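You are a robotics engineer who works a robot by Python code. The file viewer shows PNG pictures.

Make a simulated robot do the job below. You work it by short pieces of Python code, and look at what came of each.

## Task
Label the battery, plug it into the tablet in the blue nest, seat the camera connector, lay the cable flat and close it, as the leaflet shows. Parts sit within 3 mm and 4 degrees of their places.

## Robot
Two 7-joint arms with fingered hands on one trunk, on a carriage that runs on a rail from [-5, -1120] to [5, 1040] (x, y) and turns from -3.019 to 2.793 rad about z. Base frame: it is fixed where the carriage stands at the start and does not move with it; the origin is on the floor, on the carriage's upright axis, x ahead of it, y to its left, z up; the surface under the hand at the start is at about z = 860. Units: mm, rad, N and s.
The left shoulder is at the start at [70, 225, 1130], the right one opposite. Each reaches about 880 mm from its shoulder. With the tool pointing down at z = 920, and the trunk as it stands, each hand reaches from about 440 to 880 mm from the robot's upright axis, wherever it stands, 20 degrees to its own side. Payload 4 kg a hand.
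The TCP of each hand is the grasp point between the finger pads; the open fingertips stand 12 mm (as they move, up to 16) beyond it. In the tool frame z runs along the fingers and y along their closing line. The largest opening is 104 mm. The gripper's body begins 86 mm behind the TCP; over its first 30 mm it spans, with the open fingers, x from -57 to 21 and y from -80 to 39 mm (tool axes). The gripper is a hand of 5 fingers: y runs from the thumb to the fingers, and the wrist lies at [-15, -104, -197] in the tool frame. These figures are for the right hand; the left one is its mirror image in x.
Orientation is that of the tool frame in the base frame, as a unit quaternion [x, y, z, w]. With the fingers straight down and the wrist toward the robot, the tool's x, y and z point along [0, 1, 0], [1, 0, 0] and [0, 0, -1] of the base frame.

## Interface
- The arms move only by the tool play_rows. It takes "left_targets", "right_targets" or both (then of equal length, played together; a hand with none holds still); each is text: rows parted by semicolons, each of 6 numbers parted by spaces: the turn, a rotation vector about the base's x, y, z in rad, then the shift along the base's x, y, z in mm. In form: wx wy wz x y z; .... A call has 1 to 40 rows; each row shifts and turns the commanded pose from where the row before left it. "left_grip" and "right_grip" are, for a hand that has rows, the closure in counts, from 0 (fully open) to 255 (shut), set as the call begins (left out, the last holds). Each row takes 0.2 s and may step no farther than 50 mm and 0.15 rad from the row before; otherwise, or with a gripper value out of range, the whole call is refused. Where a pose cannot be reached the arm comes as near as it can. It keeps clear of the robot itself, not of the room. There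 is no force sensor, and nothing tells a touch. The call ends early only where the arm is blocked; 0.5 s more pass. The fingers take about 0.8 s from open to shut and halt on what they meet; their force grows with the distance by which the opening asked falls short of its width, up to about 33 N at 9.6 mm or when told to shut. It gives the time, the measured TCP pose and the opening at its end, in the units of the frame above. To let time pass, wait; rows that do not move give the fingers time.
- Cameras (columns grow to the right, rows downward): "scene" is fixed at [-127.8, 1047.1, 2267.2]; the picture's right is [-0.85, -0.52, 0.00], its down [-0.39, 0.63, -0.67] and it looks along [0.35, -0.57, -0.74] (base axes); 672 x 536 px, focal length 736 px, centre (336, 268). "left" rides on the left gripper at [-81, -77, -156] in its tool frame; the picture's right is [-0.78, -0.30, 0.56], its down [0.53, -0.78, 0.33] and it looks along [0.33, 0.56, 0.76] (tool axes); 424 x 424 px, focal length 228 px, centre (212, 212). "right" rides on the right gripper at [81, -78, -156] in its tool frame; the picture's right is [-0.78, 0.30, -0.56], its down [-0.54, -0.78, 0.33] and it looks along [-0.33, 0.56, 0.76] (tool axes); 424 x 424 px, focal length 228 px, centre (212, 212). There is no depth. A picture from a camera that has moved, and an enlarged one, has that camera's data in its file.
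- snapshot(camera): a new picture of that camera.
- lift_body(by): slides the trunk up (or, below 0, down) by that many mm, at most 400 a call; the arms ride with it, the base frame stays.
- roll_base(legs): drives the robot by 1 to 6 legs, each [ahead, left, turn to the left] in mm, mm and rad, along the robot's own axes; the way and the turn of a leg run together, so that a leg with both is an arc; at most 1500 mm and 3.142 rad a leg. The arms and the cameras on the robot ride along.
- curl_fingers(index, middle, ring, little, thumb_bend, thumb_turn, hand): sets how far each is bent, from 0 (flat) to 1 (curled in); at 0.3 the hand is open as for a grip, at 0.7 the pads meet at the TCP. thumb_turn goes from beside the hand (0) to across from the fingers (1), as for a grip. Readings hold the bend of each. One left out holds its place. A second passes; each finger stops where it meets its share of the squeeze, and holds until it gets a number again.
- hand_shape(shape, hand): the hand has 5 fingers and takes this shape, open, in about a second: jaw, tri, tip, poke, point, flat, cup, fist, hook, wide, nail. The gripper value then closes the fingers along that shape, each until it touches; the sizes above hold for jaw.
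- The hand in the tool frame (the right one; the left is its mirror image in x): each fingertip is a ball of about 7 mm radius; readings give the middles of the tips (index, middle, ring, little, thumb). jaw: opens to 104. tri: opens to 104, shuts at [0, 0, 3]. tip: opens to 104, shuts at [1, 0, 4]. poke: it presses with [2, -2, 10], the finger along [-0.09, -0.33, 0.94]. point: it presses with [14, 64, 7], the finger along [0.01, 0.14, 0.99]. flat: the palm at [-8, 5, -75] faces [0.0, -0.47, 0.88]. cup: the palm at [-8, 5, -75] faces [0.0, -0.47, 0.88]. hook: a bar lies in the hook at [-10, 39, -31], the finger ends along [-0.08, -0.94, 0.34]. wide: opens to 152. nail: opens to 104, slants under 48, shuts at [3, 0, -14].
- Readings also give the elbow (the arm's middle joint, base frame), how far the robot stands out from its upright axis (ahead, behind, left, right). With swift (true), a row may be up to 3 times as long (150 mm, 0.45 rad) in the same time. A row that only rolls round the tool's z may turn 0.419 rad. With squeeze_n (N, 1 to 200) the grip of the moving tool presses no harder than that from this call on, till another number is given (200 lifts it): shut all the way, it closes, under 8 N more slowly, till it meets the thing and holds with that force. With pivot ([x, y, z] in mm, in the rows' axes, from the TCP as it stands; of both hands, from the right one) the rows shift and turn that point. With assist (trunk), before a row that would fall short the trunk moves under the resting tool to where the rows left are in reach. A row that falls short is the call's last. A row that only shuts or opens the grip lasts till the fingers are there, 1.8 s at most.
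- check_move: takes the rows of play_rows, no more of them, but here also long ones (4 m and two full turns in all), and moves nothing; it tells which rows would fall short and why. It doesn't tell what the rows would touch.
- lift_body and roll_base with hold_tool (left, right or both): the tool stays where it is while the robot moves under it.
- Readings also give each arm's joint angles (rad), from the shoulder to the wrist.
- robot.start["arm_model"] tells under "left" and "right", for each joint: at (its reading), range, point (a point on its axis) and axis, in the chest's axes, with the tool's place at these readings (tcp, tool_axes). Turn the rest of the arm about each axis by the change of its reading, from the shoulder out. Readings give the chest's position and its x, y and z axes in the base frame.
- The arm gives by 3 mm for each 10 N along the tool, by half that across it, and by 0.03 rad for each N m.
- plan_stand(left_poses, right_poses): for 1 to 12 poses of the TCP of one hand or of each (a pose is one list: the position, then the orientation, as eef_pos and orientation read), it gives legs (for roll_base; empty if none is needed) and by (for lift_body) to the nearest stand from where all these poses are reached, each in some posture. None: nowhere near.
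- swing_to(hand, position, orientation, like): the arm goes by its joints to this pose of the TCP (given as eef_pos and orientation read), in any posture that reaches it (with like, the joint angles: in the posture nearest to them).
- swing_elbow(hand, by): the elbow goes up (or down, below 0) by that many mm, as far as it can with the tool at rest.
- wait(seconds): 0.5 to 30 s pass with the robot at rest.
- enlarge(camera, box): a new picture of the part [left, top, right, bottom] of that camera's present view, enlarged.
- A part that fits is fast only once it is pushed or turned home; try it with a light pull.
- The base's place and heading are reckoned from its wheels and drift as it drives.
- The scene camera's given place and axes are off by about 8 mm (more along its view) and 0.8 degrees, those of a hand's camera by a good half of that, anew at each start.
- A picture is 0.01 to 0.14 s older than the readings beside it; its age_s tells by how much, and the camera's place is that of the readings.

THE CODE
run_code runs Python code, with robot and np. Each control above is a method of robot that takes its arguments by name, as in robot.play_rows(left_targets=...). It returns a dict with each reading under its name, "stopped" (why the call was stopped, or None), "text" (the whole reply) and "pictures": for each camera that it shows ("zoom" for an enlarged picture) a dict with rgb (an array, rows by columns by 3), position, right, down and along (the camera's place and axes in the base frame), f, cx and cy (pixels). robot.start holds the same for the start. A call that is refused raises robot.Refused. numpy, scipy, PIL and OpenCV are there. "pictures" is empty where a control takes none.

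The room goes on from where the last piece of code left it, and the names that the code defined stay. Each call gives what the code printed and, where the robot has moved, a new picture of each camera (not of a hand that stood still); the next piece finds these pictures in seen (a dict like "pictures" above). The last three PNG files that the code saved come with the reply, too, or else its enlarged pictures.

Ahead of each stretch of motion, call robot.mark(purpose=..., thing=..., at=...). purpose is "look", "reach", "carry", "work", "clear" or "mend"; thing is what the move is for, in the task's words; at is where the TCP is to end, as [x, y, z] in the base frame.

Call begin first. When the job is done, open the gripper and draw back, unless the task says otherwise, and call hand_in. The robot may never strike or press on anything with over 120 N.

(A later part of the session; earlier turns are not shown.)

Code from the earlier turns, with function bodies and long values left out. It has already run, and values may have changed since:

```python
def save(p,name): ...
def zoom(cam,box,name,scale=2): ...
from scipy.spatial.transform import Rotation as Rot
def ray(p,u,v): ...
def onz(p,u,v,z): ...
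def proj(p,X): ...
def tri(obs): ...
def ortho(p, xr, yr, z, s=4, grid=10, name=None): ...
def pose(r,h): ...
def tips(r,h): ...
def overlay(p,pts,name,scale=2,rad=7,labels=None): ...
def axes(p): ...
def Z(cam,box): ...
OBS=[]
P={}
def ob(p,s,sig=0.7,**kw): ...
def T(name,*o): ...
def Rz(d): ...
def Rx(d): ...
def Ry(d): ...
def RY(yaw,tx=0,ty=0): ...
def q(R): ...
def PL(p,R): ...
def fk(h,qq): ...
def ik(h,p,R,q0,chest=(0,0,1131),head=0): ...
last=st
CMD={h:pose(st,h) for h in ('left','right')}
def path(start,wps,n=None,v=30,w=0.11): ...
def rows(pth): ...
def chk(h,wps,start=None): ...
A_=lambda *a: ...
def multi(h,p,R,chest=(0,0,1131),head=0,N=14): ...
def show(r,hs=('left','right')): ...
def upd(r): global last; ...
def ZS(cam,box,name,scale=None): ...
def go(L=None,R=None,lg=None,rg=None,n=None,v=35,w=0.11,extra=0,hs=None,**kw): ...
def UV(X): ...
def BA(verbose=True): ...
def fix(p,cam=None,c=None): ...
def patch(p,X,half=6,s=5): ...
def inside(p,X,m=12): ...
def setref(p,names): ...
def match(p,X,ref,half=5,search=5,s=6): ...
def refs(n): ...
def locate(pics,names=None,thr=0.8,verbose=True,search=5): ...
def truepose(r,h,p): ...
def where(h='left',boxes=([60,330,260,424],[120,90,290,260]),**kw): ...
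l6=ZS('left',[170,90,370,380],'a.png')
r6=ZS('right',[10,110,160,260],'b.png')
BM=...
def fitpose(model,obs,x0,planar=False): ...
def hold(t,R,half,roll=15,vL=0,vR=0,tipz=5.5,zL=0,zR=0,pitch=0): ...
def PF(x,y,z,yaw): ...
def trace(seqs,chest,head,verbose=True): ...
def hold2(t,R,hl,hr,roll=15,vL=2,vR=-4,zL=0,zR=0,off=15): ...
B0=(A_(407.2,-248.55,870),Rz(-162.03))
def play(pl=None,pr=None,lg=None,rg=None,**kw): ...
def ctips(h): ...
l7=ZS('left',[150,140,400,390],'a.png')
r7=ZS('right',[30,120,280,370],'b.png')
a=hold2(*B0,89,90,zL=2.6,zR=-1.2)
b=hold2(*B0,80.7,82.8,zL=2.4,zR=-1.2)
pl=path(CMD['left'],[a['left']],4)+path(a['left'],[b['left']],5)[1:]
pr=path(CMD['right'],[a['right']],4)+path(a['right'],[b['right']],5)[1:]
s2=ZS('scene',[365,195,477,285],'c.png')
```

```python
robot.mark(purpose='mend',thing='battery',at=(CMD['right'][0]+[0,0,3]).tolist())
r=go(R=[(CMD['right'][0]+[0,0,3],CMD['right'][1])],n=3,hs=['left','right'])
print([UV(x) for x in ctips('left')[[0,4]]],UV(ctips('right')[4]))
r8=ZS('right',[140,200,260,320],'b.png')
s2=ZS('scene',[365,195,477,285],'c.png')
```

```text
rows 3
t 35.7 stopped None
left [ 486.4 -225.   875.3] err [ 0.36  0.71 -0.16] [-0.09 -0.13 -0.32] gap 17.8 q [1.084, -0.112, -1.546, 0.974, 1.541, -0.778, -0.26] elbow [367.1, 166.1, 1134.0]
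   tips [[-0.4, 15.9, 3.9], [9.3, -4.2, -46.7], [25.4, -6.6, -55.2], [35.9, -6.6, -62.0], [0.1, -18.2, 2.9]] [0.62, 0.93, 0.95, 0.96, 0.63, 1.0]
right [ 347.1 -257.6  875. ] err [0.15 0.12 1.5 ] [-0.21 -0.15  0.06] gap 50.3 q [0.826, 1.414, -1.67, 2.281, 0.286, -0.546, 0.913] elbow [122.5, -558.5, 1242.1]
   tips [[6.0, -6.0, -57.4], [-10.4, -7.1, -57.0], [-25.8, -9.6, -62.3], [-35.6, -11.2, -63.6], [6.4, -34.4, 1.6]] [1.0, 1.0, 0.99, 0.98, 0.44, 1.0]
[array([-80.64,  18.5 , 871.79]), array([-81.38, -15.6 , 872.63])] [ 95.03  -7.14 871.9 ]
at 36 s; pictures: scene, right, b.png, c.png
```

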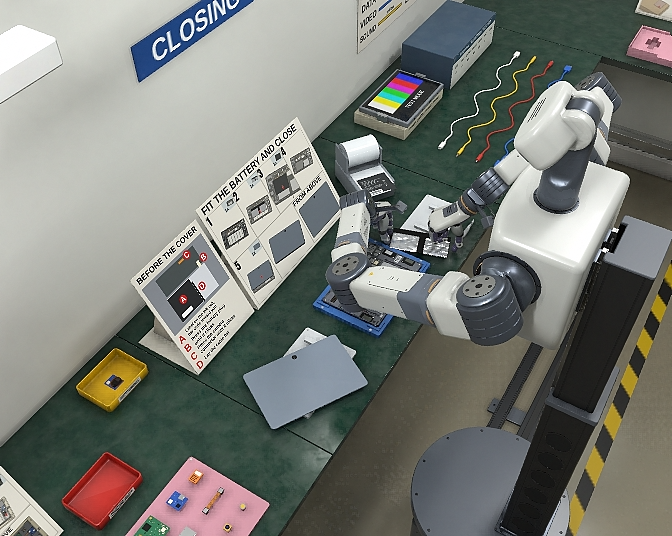

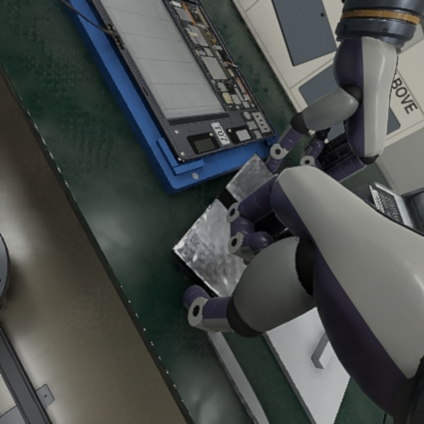

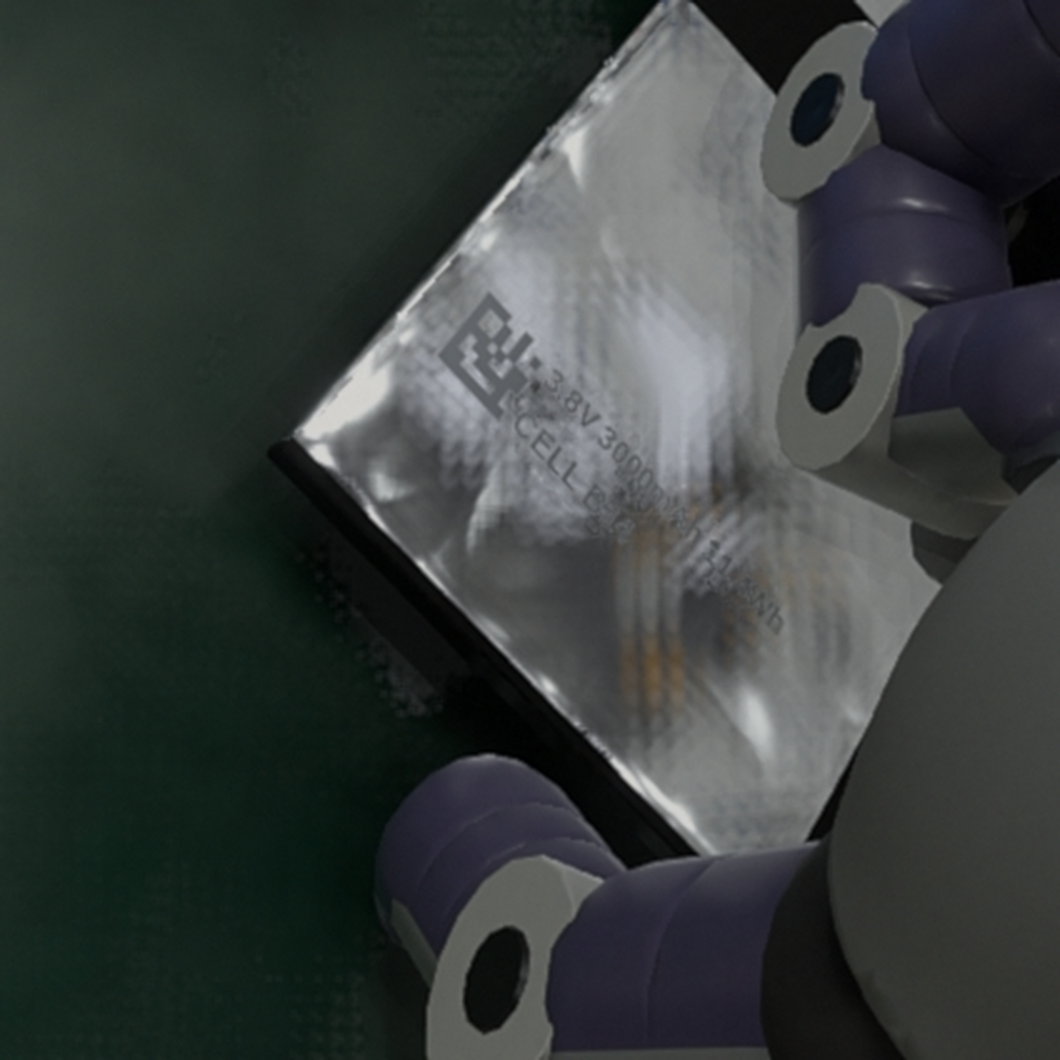

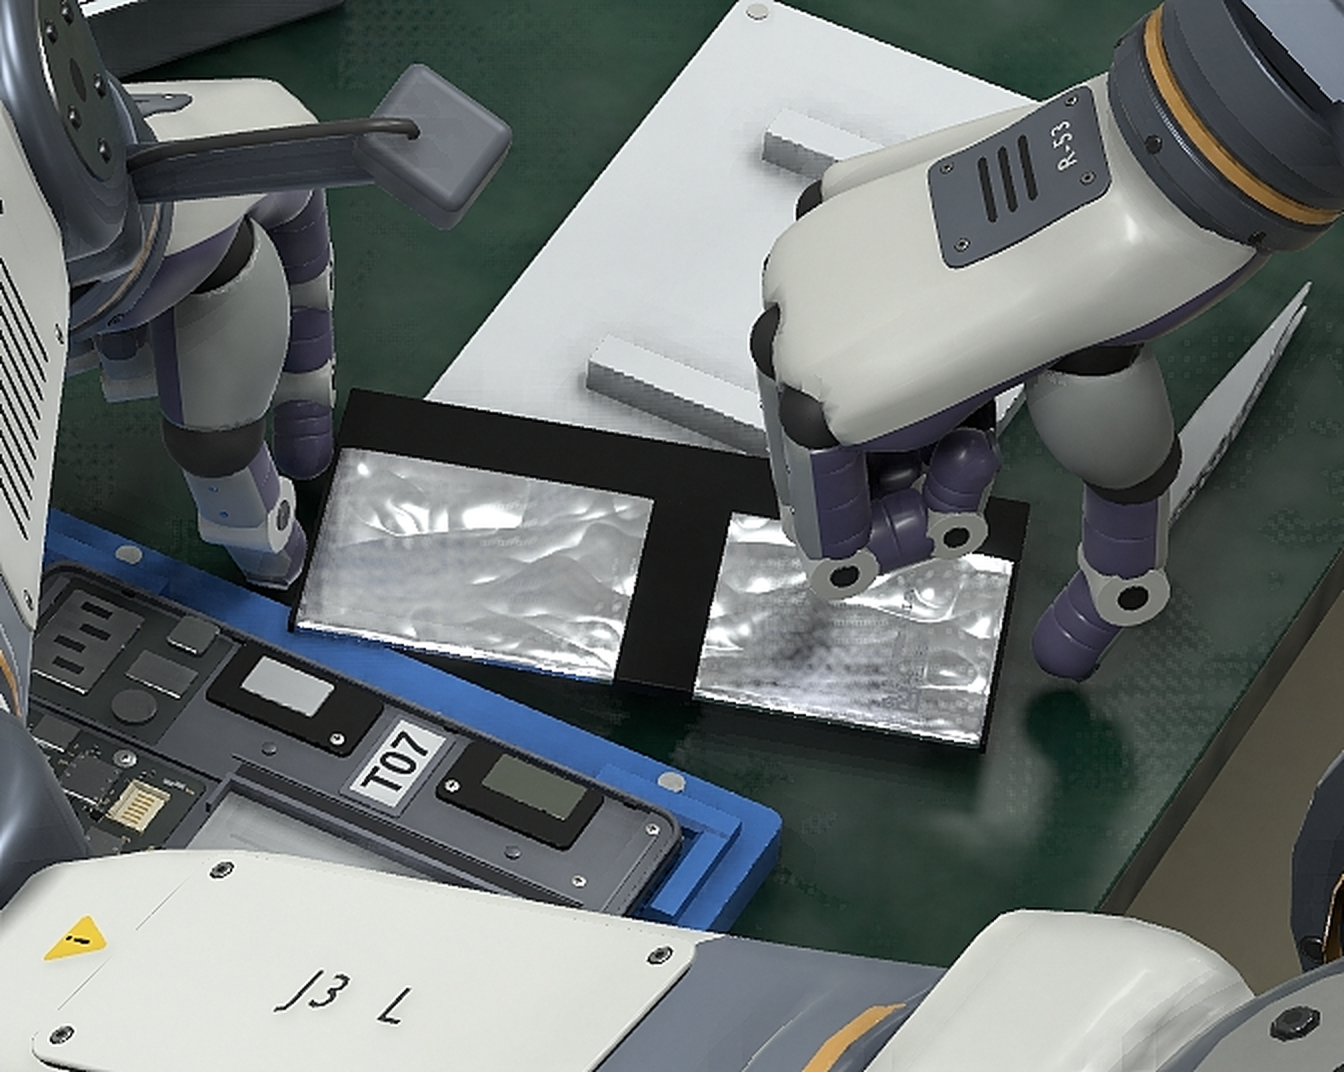

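```python
robot.mark(purpose='reach',thing='battery',at=(CMD['right'][0]-[0,0,1.5]).tolist())
r=go(R=[(CMD['right'][0]-[0,0,1.5],CMD['right'][1])],n=1,squeeze_n=7)
r=upd(robot.curl_fingers(thumb_bend=0.68,thumb_turn=1.0,hand='right')); show(r)
print([UV(x) for x in ctips('left')[[0,4]]],UV(ctips('right')[4]))
l8=ZS('left',[160,170,310,320],'a.png'); r8=ZS('right',[140,200,260,320],'b.png')
s2=ZS('scene',[365,195,477,285],'c.png')
```

```text
rows 1
t 36.2 stopped None
right [ 347.5 -258.3  872.9] err [ 0.55 -0.58  0.9 ] [-0.05 -0.1   0.06] gap 50.4 q [0.82, 1.41, -1.672, 2.276, 0.279, -0.545, 0.918] elbow [122.9, -558.9, 1236.2]
   tips [[6.0, -6.0, -57.4], [-10.4, -7.1, -57.0], [-25.8, -9.6, -62.3], [-35.6, -11.2, -63.6], [6.4, -34.4, 1.6]] [1.0, 1.0, 0.99, 0.98, 0.45, 1.0]
t 37.5 stopped None
left [ 487.8 -225.2  874.9] err [ 1.76  0.51 -0.56] [-0.06 -0.24 -0.21] gap 19.7 q [1.086, -0.11, -1.546, 0.972, 1.541, -0.778, -0.262] elbow [365.5, 166.3, 1133.2]
   tips [[0.3, 17.6, 3.3], [9.3, -4.2, -46.7], [25.4, -6.6, -55.2], [35.9, -6.6, -62.0], [1.1, -16.7, 2.5]] [0.62, 0.93, 0.95, 0.96, 0.63, 1.0]
right [ 345.3 -256.3  871.9] err [-1.65  1.42 -0.1 ] [-0.1   0.05 -0.1 ] gap 46.9 q [0.819, 1.412, -1.672, 2.278, 0.278, -0.545, 0.92] elbow [121.7, -557.6, 1239.6]
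   tips [[6.0, -6.0, -57.4], [-10.4, -7.1, -57.0], [-25.8, -9.6, -62.3], [-35.3, -8.9, -64.7], [3.5, -20.2, 1.8]] [1.0, 1.0, 0.99, 0.98, 0.38, 0.96]
[array([-81.47,  20.2 , 872.19]), array([-82.45, -14.1 , 872.76])] [ 80.56  -8.02 870.2 ]
at 37 s; pictures: scene, right, a.png, b.png, c.png
```

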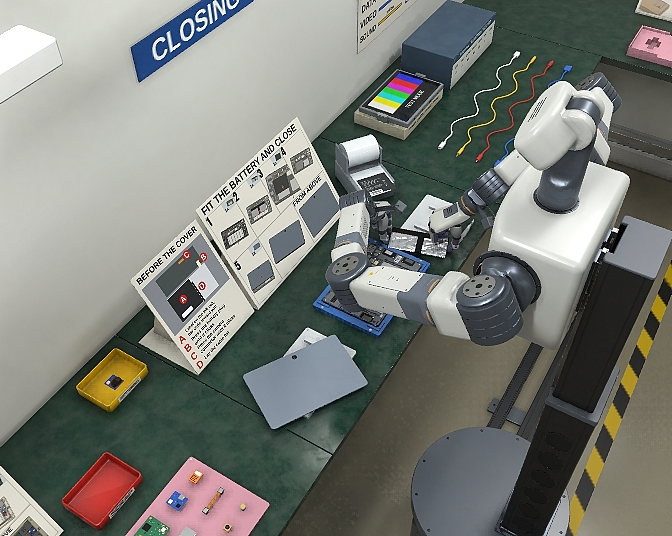

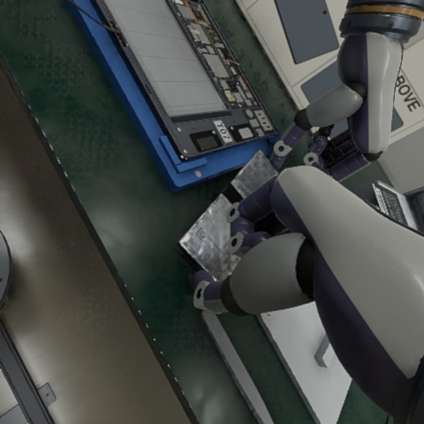

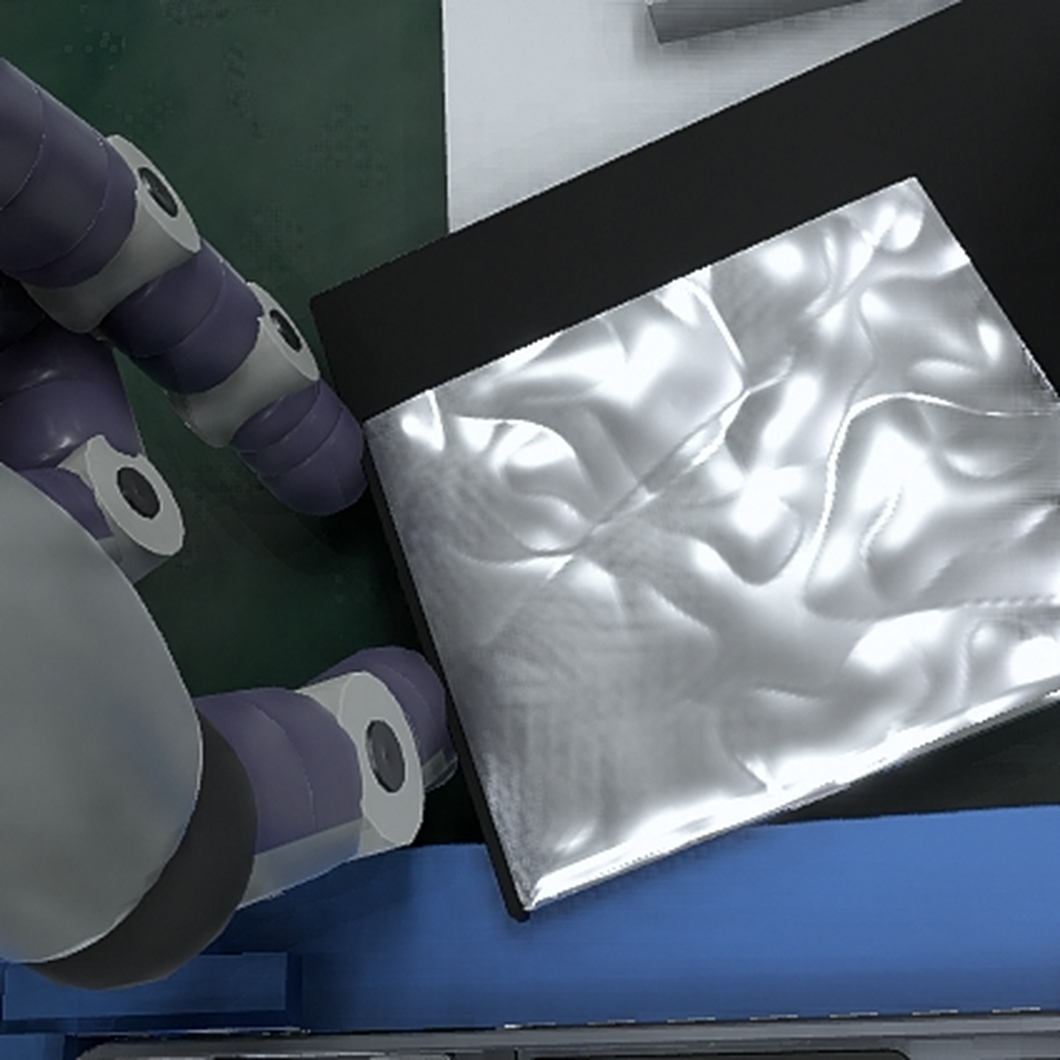

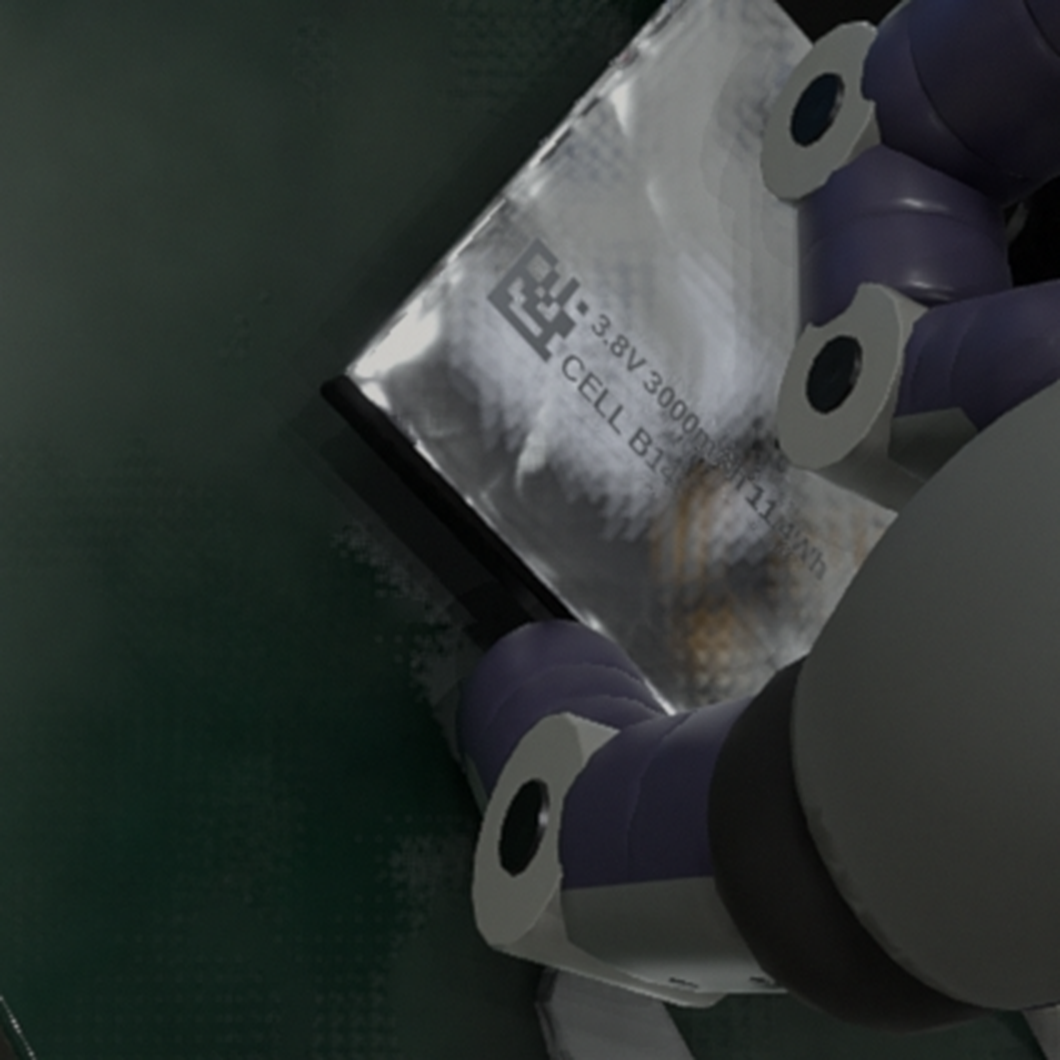

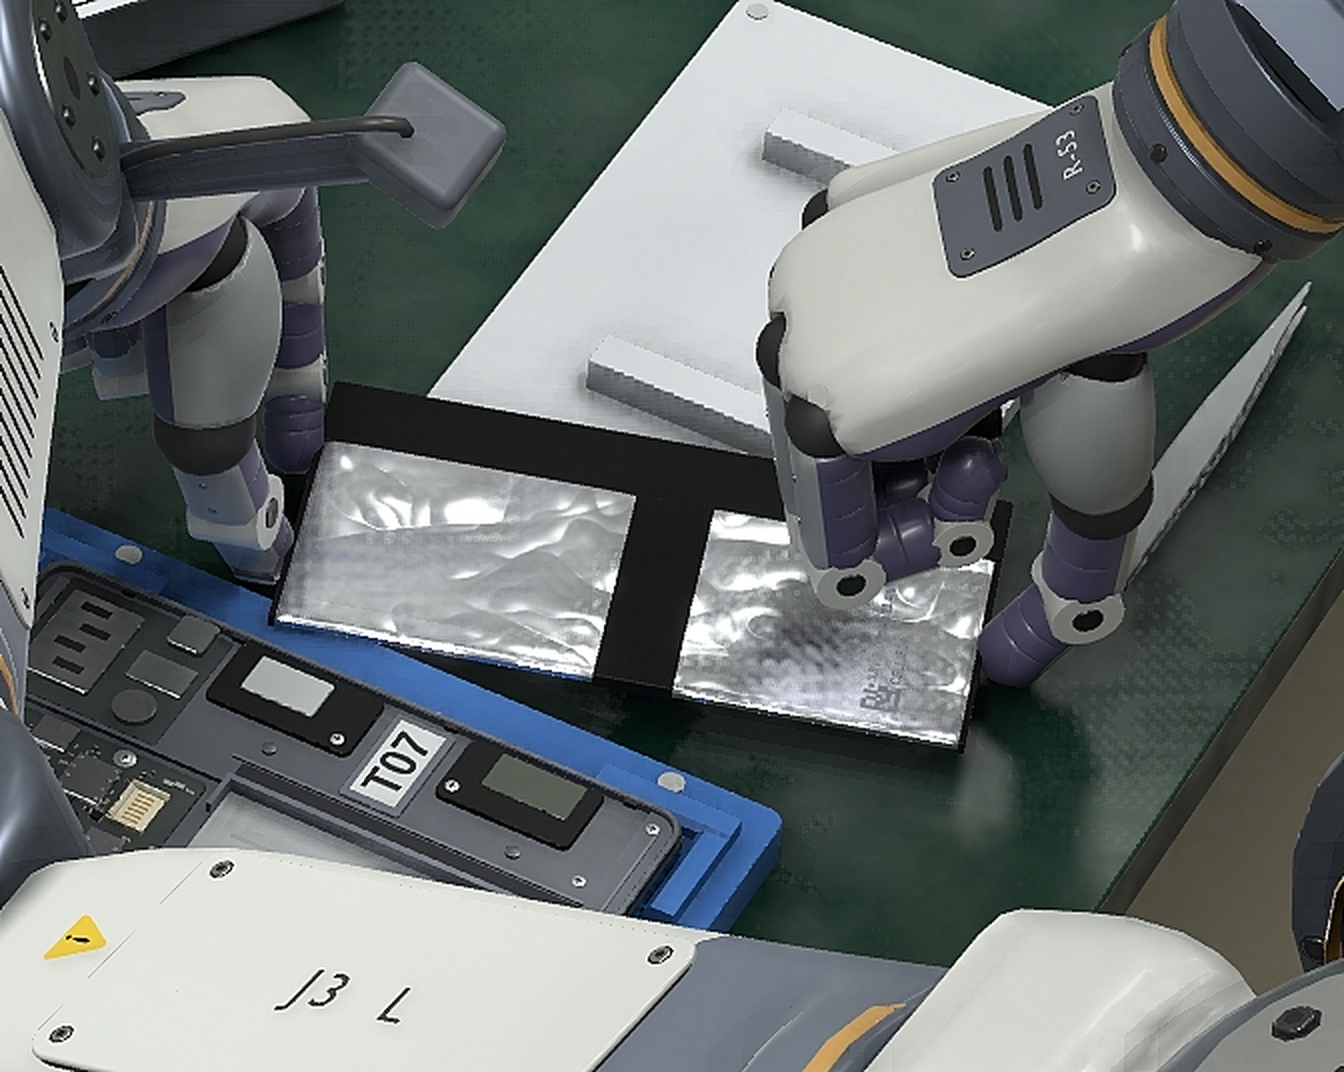

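```python
def grab(t,R):
    global OBJ,REL
    OBJ=(np.array(t,float),R); REL={h:(R.T@(CMD[h][0]-t),R.T@CMD[h][1]) for h in ('left','right')}
def carry(wps,n=None,v=14,w=0.06,extra=0,dry=False,**kw):
    global OBJ
    po=path(OBJ,wps,n,v,w); po+=[po[-1]]*extra
    pl,pr=[[(t+R@REL[h][0],R@REL[h][1]) for t,R in po] for h in ('left','right')]
    if dry: print(len(po)-1,robot.check_move(left_targets=rows(pl),right_targets=rows(pr))['text']); return
    r=play(pl,pr,**kw); OBJ=po[-1]; return r
grab(A_(407.2,-248.55,871),Rz(-162.03))
robot.mark(purpose='carry',thing='battery',at=[411,-57,885])
r=carry([(OBJ[0]+[-0.5,2,14],OBJ[1])],n=5)
l8=ZS('left',[174,110,424,360],'a.png'); r8=ZS('right',[140,130,320,320],'b.png')
s2=ZS('scene',[365,195,477,285],'c.png')
```

```text
t 39.0 stopped None
left [ 488.6 -222.4  889.3] err [ 3.06  1.31 -0.16] [ 0.05 -0.22 -0.22] gap 19.0 q [1.107, -0.091, -1.541, 1.019, 1.531, -0.792, -0.223] elbow [370.2, 175.3, 1140.0]
   tips [[0.6, 16.5, 3.3], [9.3, -4.2, -46.7], [25.4, -6.6, -55.2], [35.9, -6.6, -62.0], [-0.2, -17.6, 2.5]] [0.62, 0.93, 0.95, 0.96, 0.62, 1.0]
right [ 343.9 -256.1  884.3] err [-2.55 -0.38 -1.7 ] [-0.1   0.05 -0.1 ] gap 46.9 q [0.84, 1.431, -1.663, 2.313, 0.328, -0.565, 0.887] elbow [116.8, -561.0, 1247.0]
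   tips [[6.0, -6.0, -57.4], [-10.4, -7.1, -57.0], [-25.8, -9.6, -62.3], [-35.3, -8.9, -64.7], [3.5, -20.2, 1.8]] [1.0, 1.0, 0.99, 0.98, 0.37, 0.96]
at 39 s; pictures: scene, right, left, a.png, b.png, c.png
```

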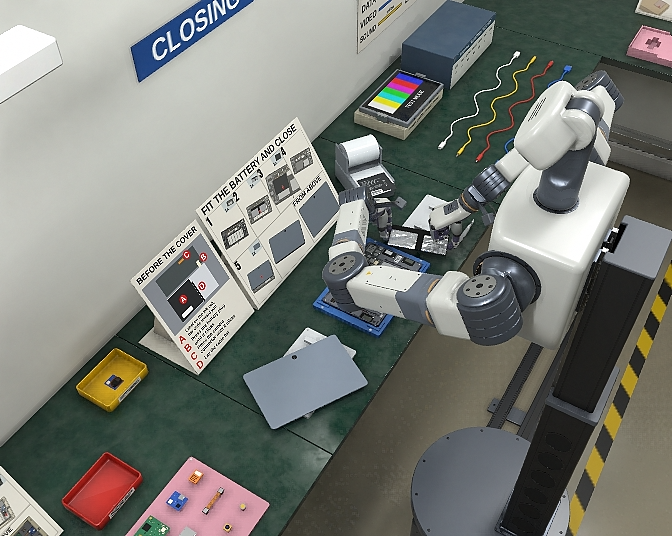

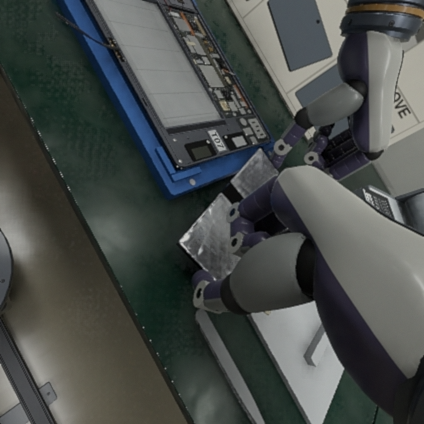

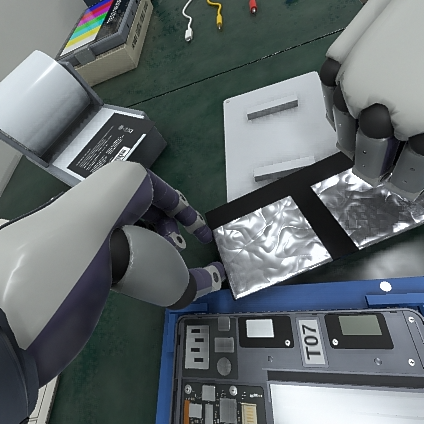

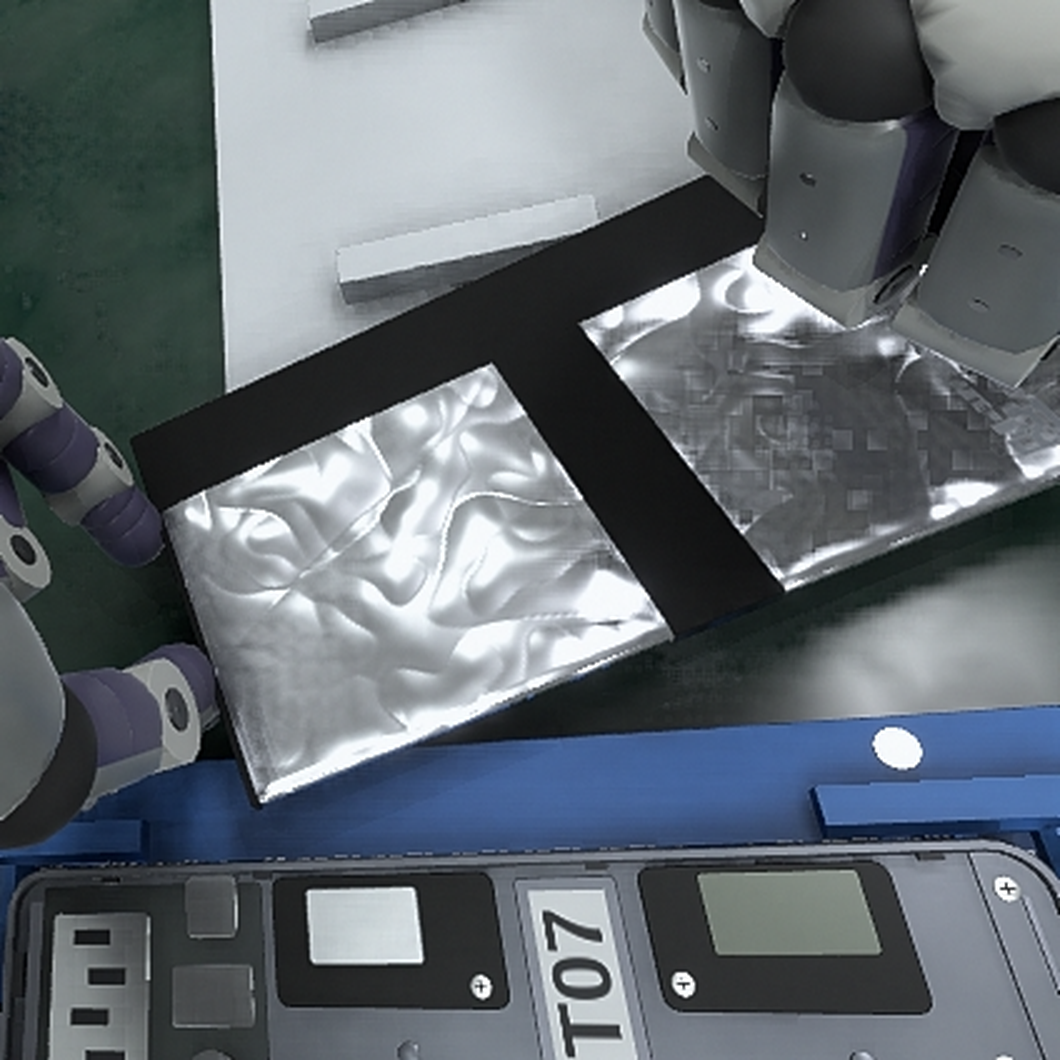

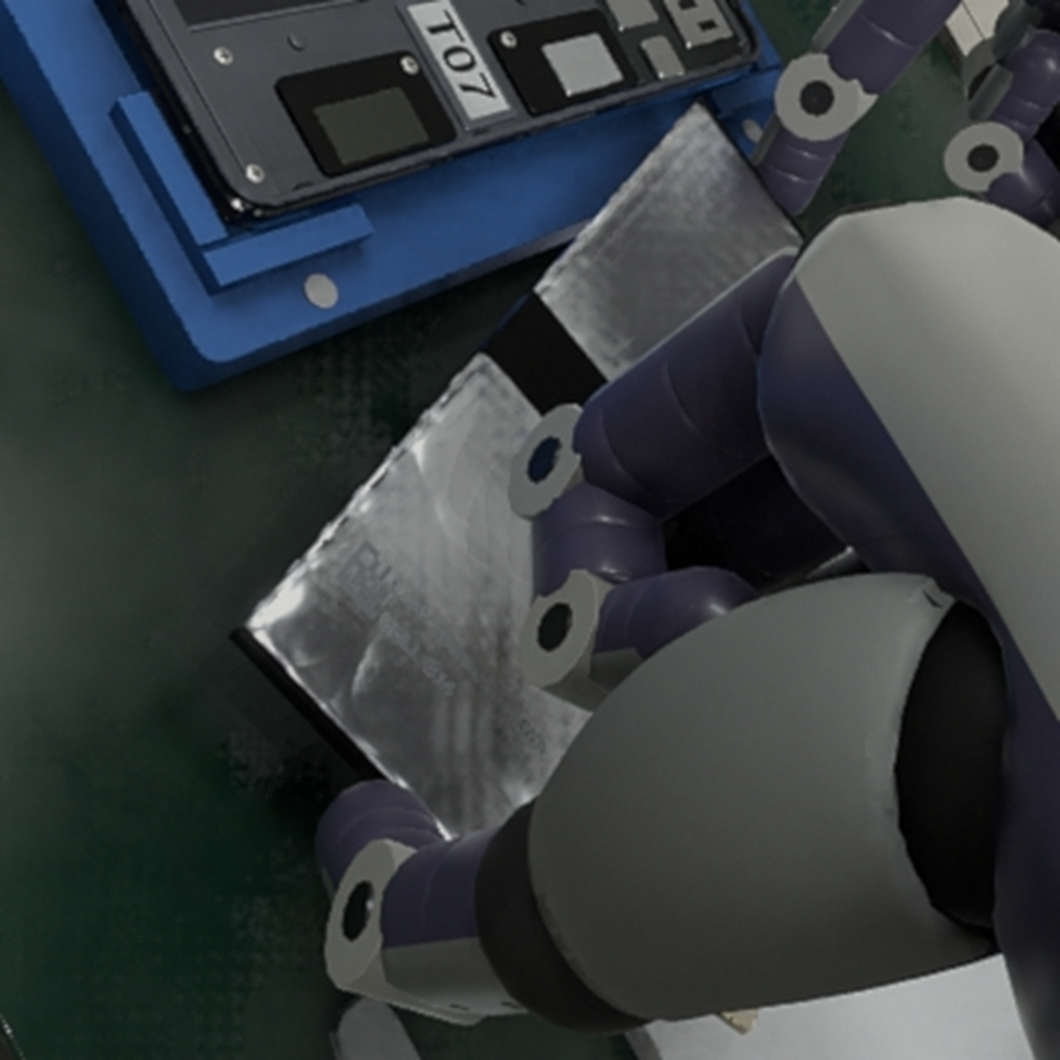

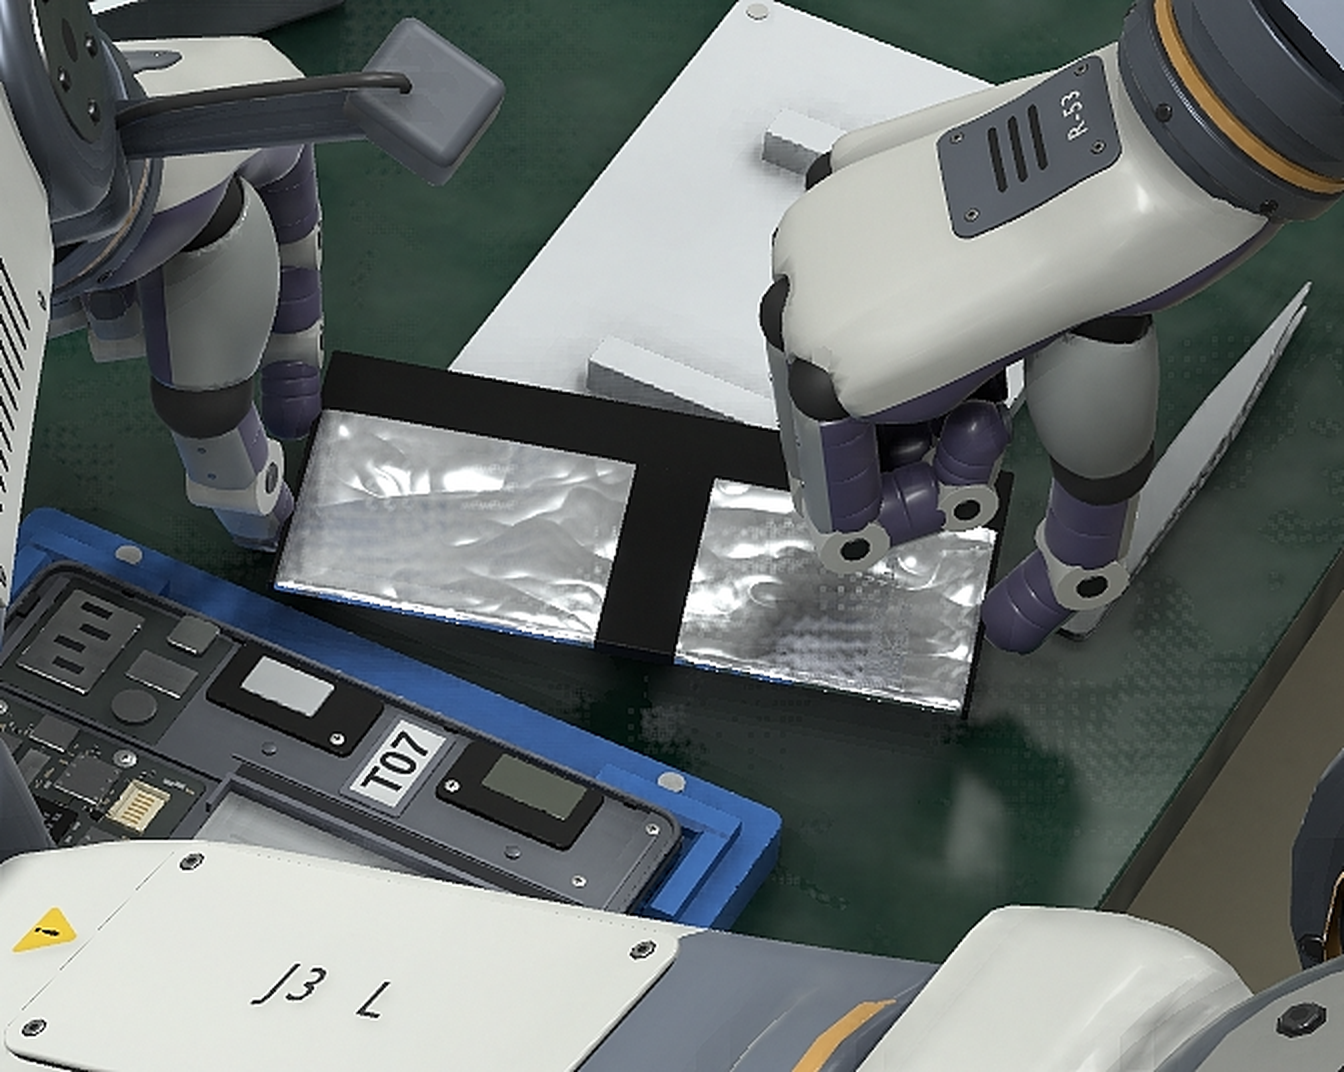

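```python
BA([])
locate([l8,Z('left',[170,330,424,424])]); locate([r8])
for n in ('c1in','c2in','c1far','c2far','c1near','c2near'): BM[n][2]=-0.1
BM['c1near'][1]=BM['c2near'][1]=-39.6; BM['c1far'][0]=-76.5;BM['c2far'][0]=76.5
bt,bR=fitpose(BM,[(l8,2.5,dict(batA=(130,438),c1in=(493,363),c2in=(579,323),c1near=(671,633),c2near=(782,584),c1far=(166,511))),(r8,2.5,dict(c1near=(536,288),c2near=(483,351),batD=(238,628))),(s2,2,dict(batA=(332,351),c1far=(322,409),c1in=(635,465),c2in=(714,479),c2far=(995,531),c1near=(597,638),c2near=(676,654)))],A_(407,-247,885,-162,1,-1))
grab(bt,bR)
BAY=A_(410.9,-57.4); BY=Rz(-90.3)
wps=[(A_(412,-232,899),Rz(-157)),(A_(421,-150,903),Rz(-126)),(A_(416,-72,900),Rz(-95)),(A_(411.5,-57.4,895),BY,6)]
carry(wps,v=14,w=0.07,dry=True)
```

```text
scene [ 0.68 -0.1   0.44] [-0.31  0.41 -1.76] sd [0.09 0.11 0.1 ] [3.48 3.05 3.18]
left [-0.49  0.07 -0.23] [3.59 2.17 3.46] sd [0.14 0.13 0.12] [0.76 0.77 0.85]
right [ 0.09 -0.73  0.02] [-1.44 -0.24  6.75] sd [0.13 0.13 0.13] [0.89 0.84 0.95]
cost 79.55437206885159 782 []
14 pts [('ndotNR', 0.7), ('scrC', 0.4), ('scrD', 0.6), ('bar2a', 1.2), ('bar2b', 4.6), ('bar2c', 1.1), ('bar2d', 0.5), ('ndotNR', 0.7), ('scrC', 0.3), ('scrD', 0.3), ('scrE', 0.2), ('scrFR', 0.4), ('disc', 1.0), ('bar2a', 0.6)] [-0.11  0.19 -0.13] [1.48 0.56 1.25]
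6 pts [('ndotNR', 0.1), ('ndotFR', 0.1), ('scrA', 0.1), ('scrB', 0.1), ('scrC', 0.1), ('scrD', 0.2)] [-0.12 -0.02 -0.03] [-0.41  0.83 -0.07]
pose [ 406.67 -245.45  884.5  -162.22    1.8    -3.97] rms px 0.82
22 every row is in reach
left fingertips at the last pose, as now bent (base frame): [[431.0, 23.0, 894.0], [408.0, 47.0, 939.0], [405.0, 65.0, 942.0], [404.0, 77.0, 945.0], [397.0, 24.0, 893.0]]
right fingertips at the last pose, as now bent (base frame): [[394.0, -123.0, 955.0], [410.0, -120.0, 955.0], [425.0, -119.0, 961.0], [435.0, -116.0, 964.0], [405.0, -139.0, 897.0]]
at 39 s; pictures: scene, 128_zoom.png
```

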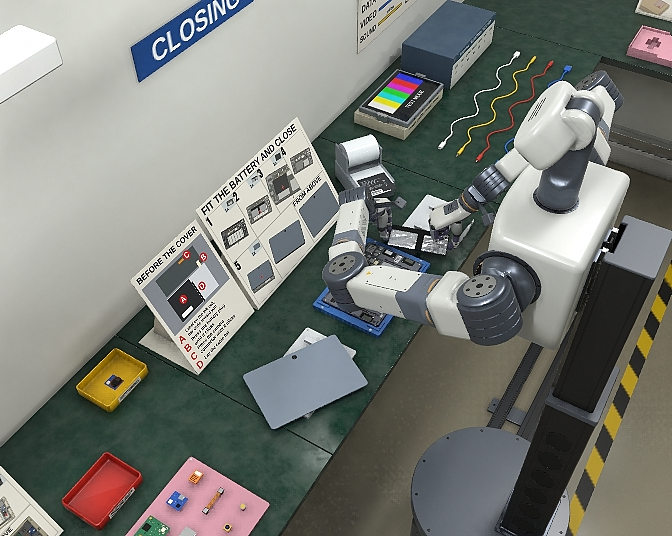

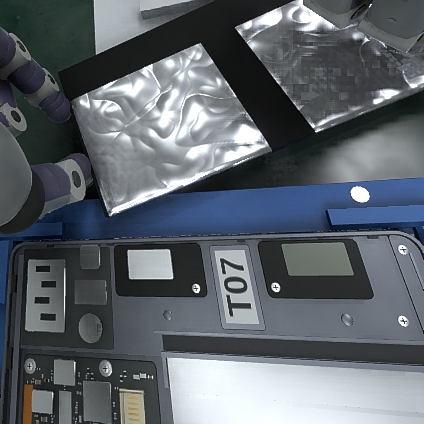

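```python
r=carry(wps,v=14,w=0.07)
l9=ZS('left',[174,130,424,380],'a.png'); r9=ZS('right',[120,120,330,330],'b.png')
s3=ZS('scene',[322,230,434,320],'c.png')
```

```text
t 43.9 stopped None
left [415.6  26.5 896.6] err [ 0.46  2.07 -1.02] [0.29 0.14 0.27] gap 17.1 q [0.644, 0.642, -1.391, 2.187, 0.051, -1.316, 1.6] elbow [244.3, 413.4, 1065.5]
   tips [[0.6, 16.5, 3.3], [7.7, -4.3, -49.2], [24.2, -7.4, -56.6], [36.2, -8.6, -63.2], [2.4, -15.7, 1.8]] [0.62, 0.94, 0.96, 0.97, 0.63, 1.0]
right [ 401.5 -119.2  896.3] err [-0.87 -1.44 -1.49] [-0.06 -0.22 -0.22] gap 46.2 q [1.309, 0.873, -1.855, 1.943, 1.693, -0.731, -0.965] elbow [296.5, -472.3, 1224.4]
   tips [[6.0, -6.0, -57.4], [-10.4, -7.1, -57.0], [-25.8, -9.6, -62.3], [-35.3, -8.9, -64.7], [4.0, -19.1, 1.8]] [1.0, 1.0, 0.99, 0.98, 0.38, 0.96]
at 44 s; pictures: scene, right, left, a.png, b.png, c.png
```

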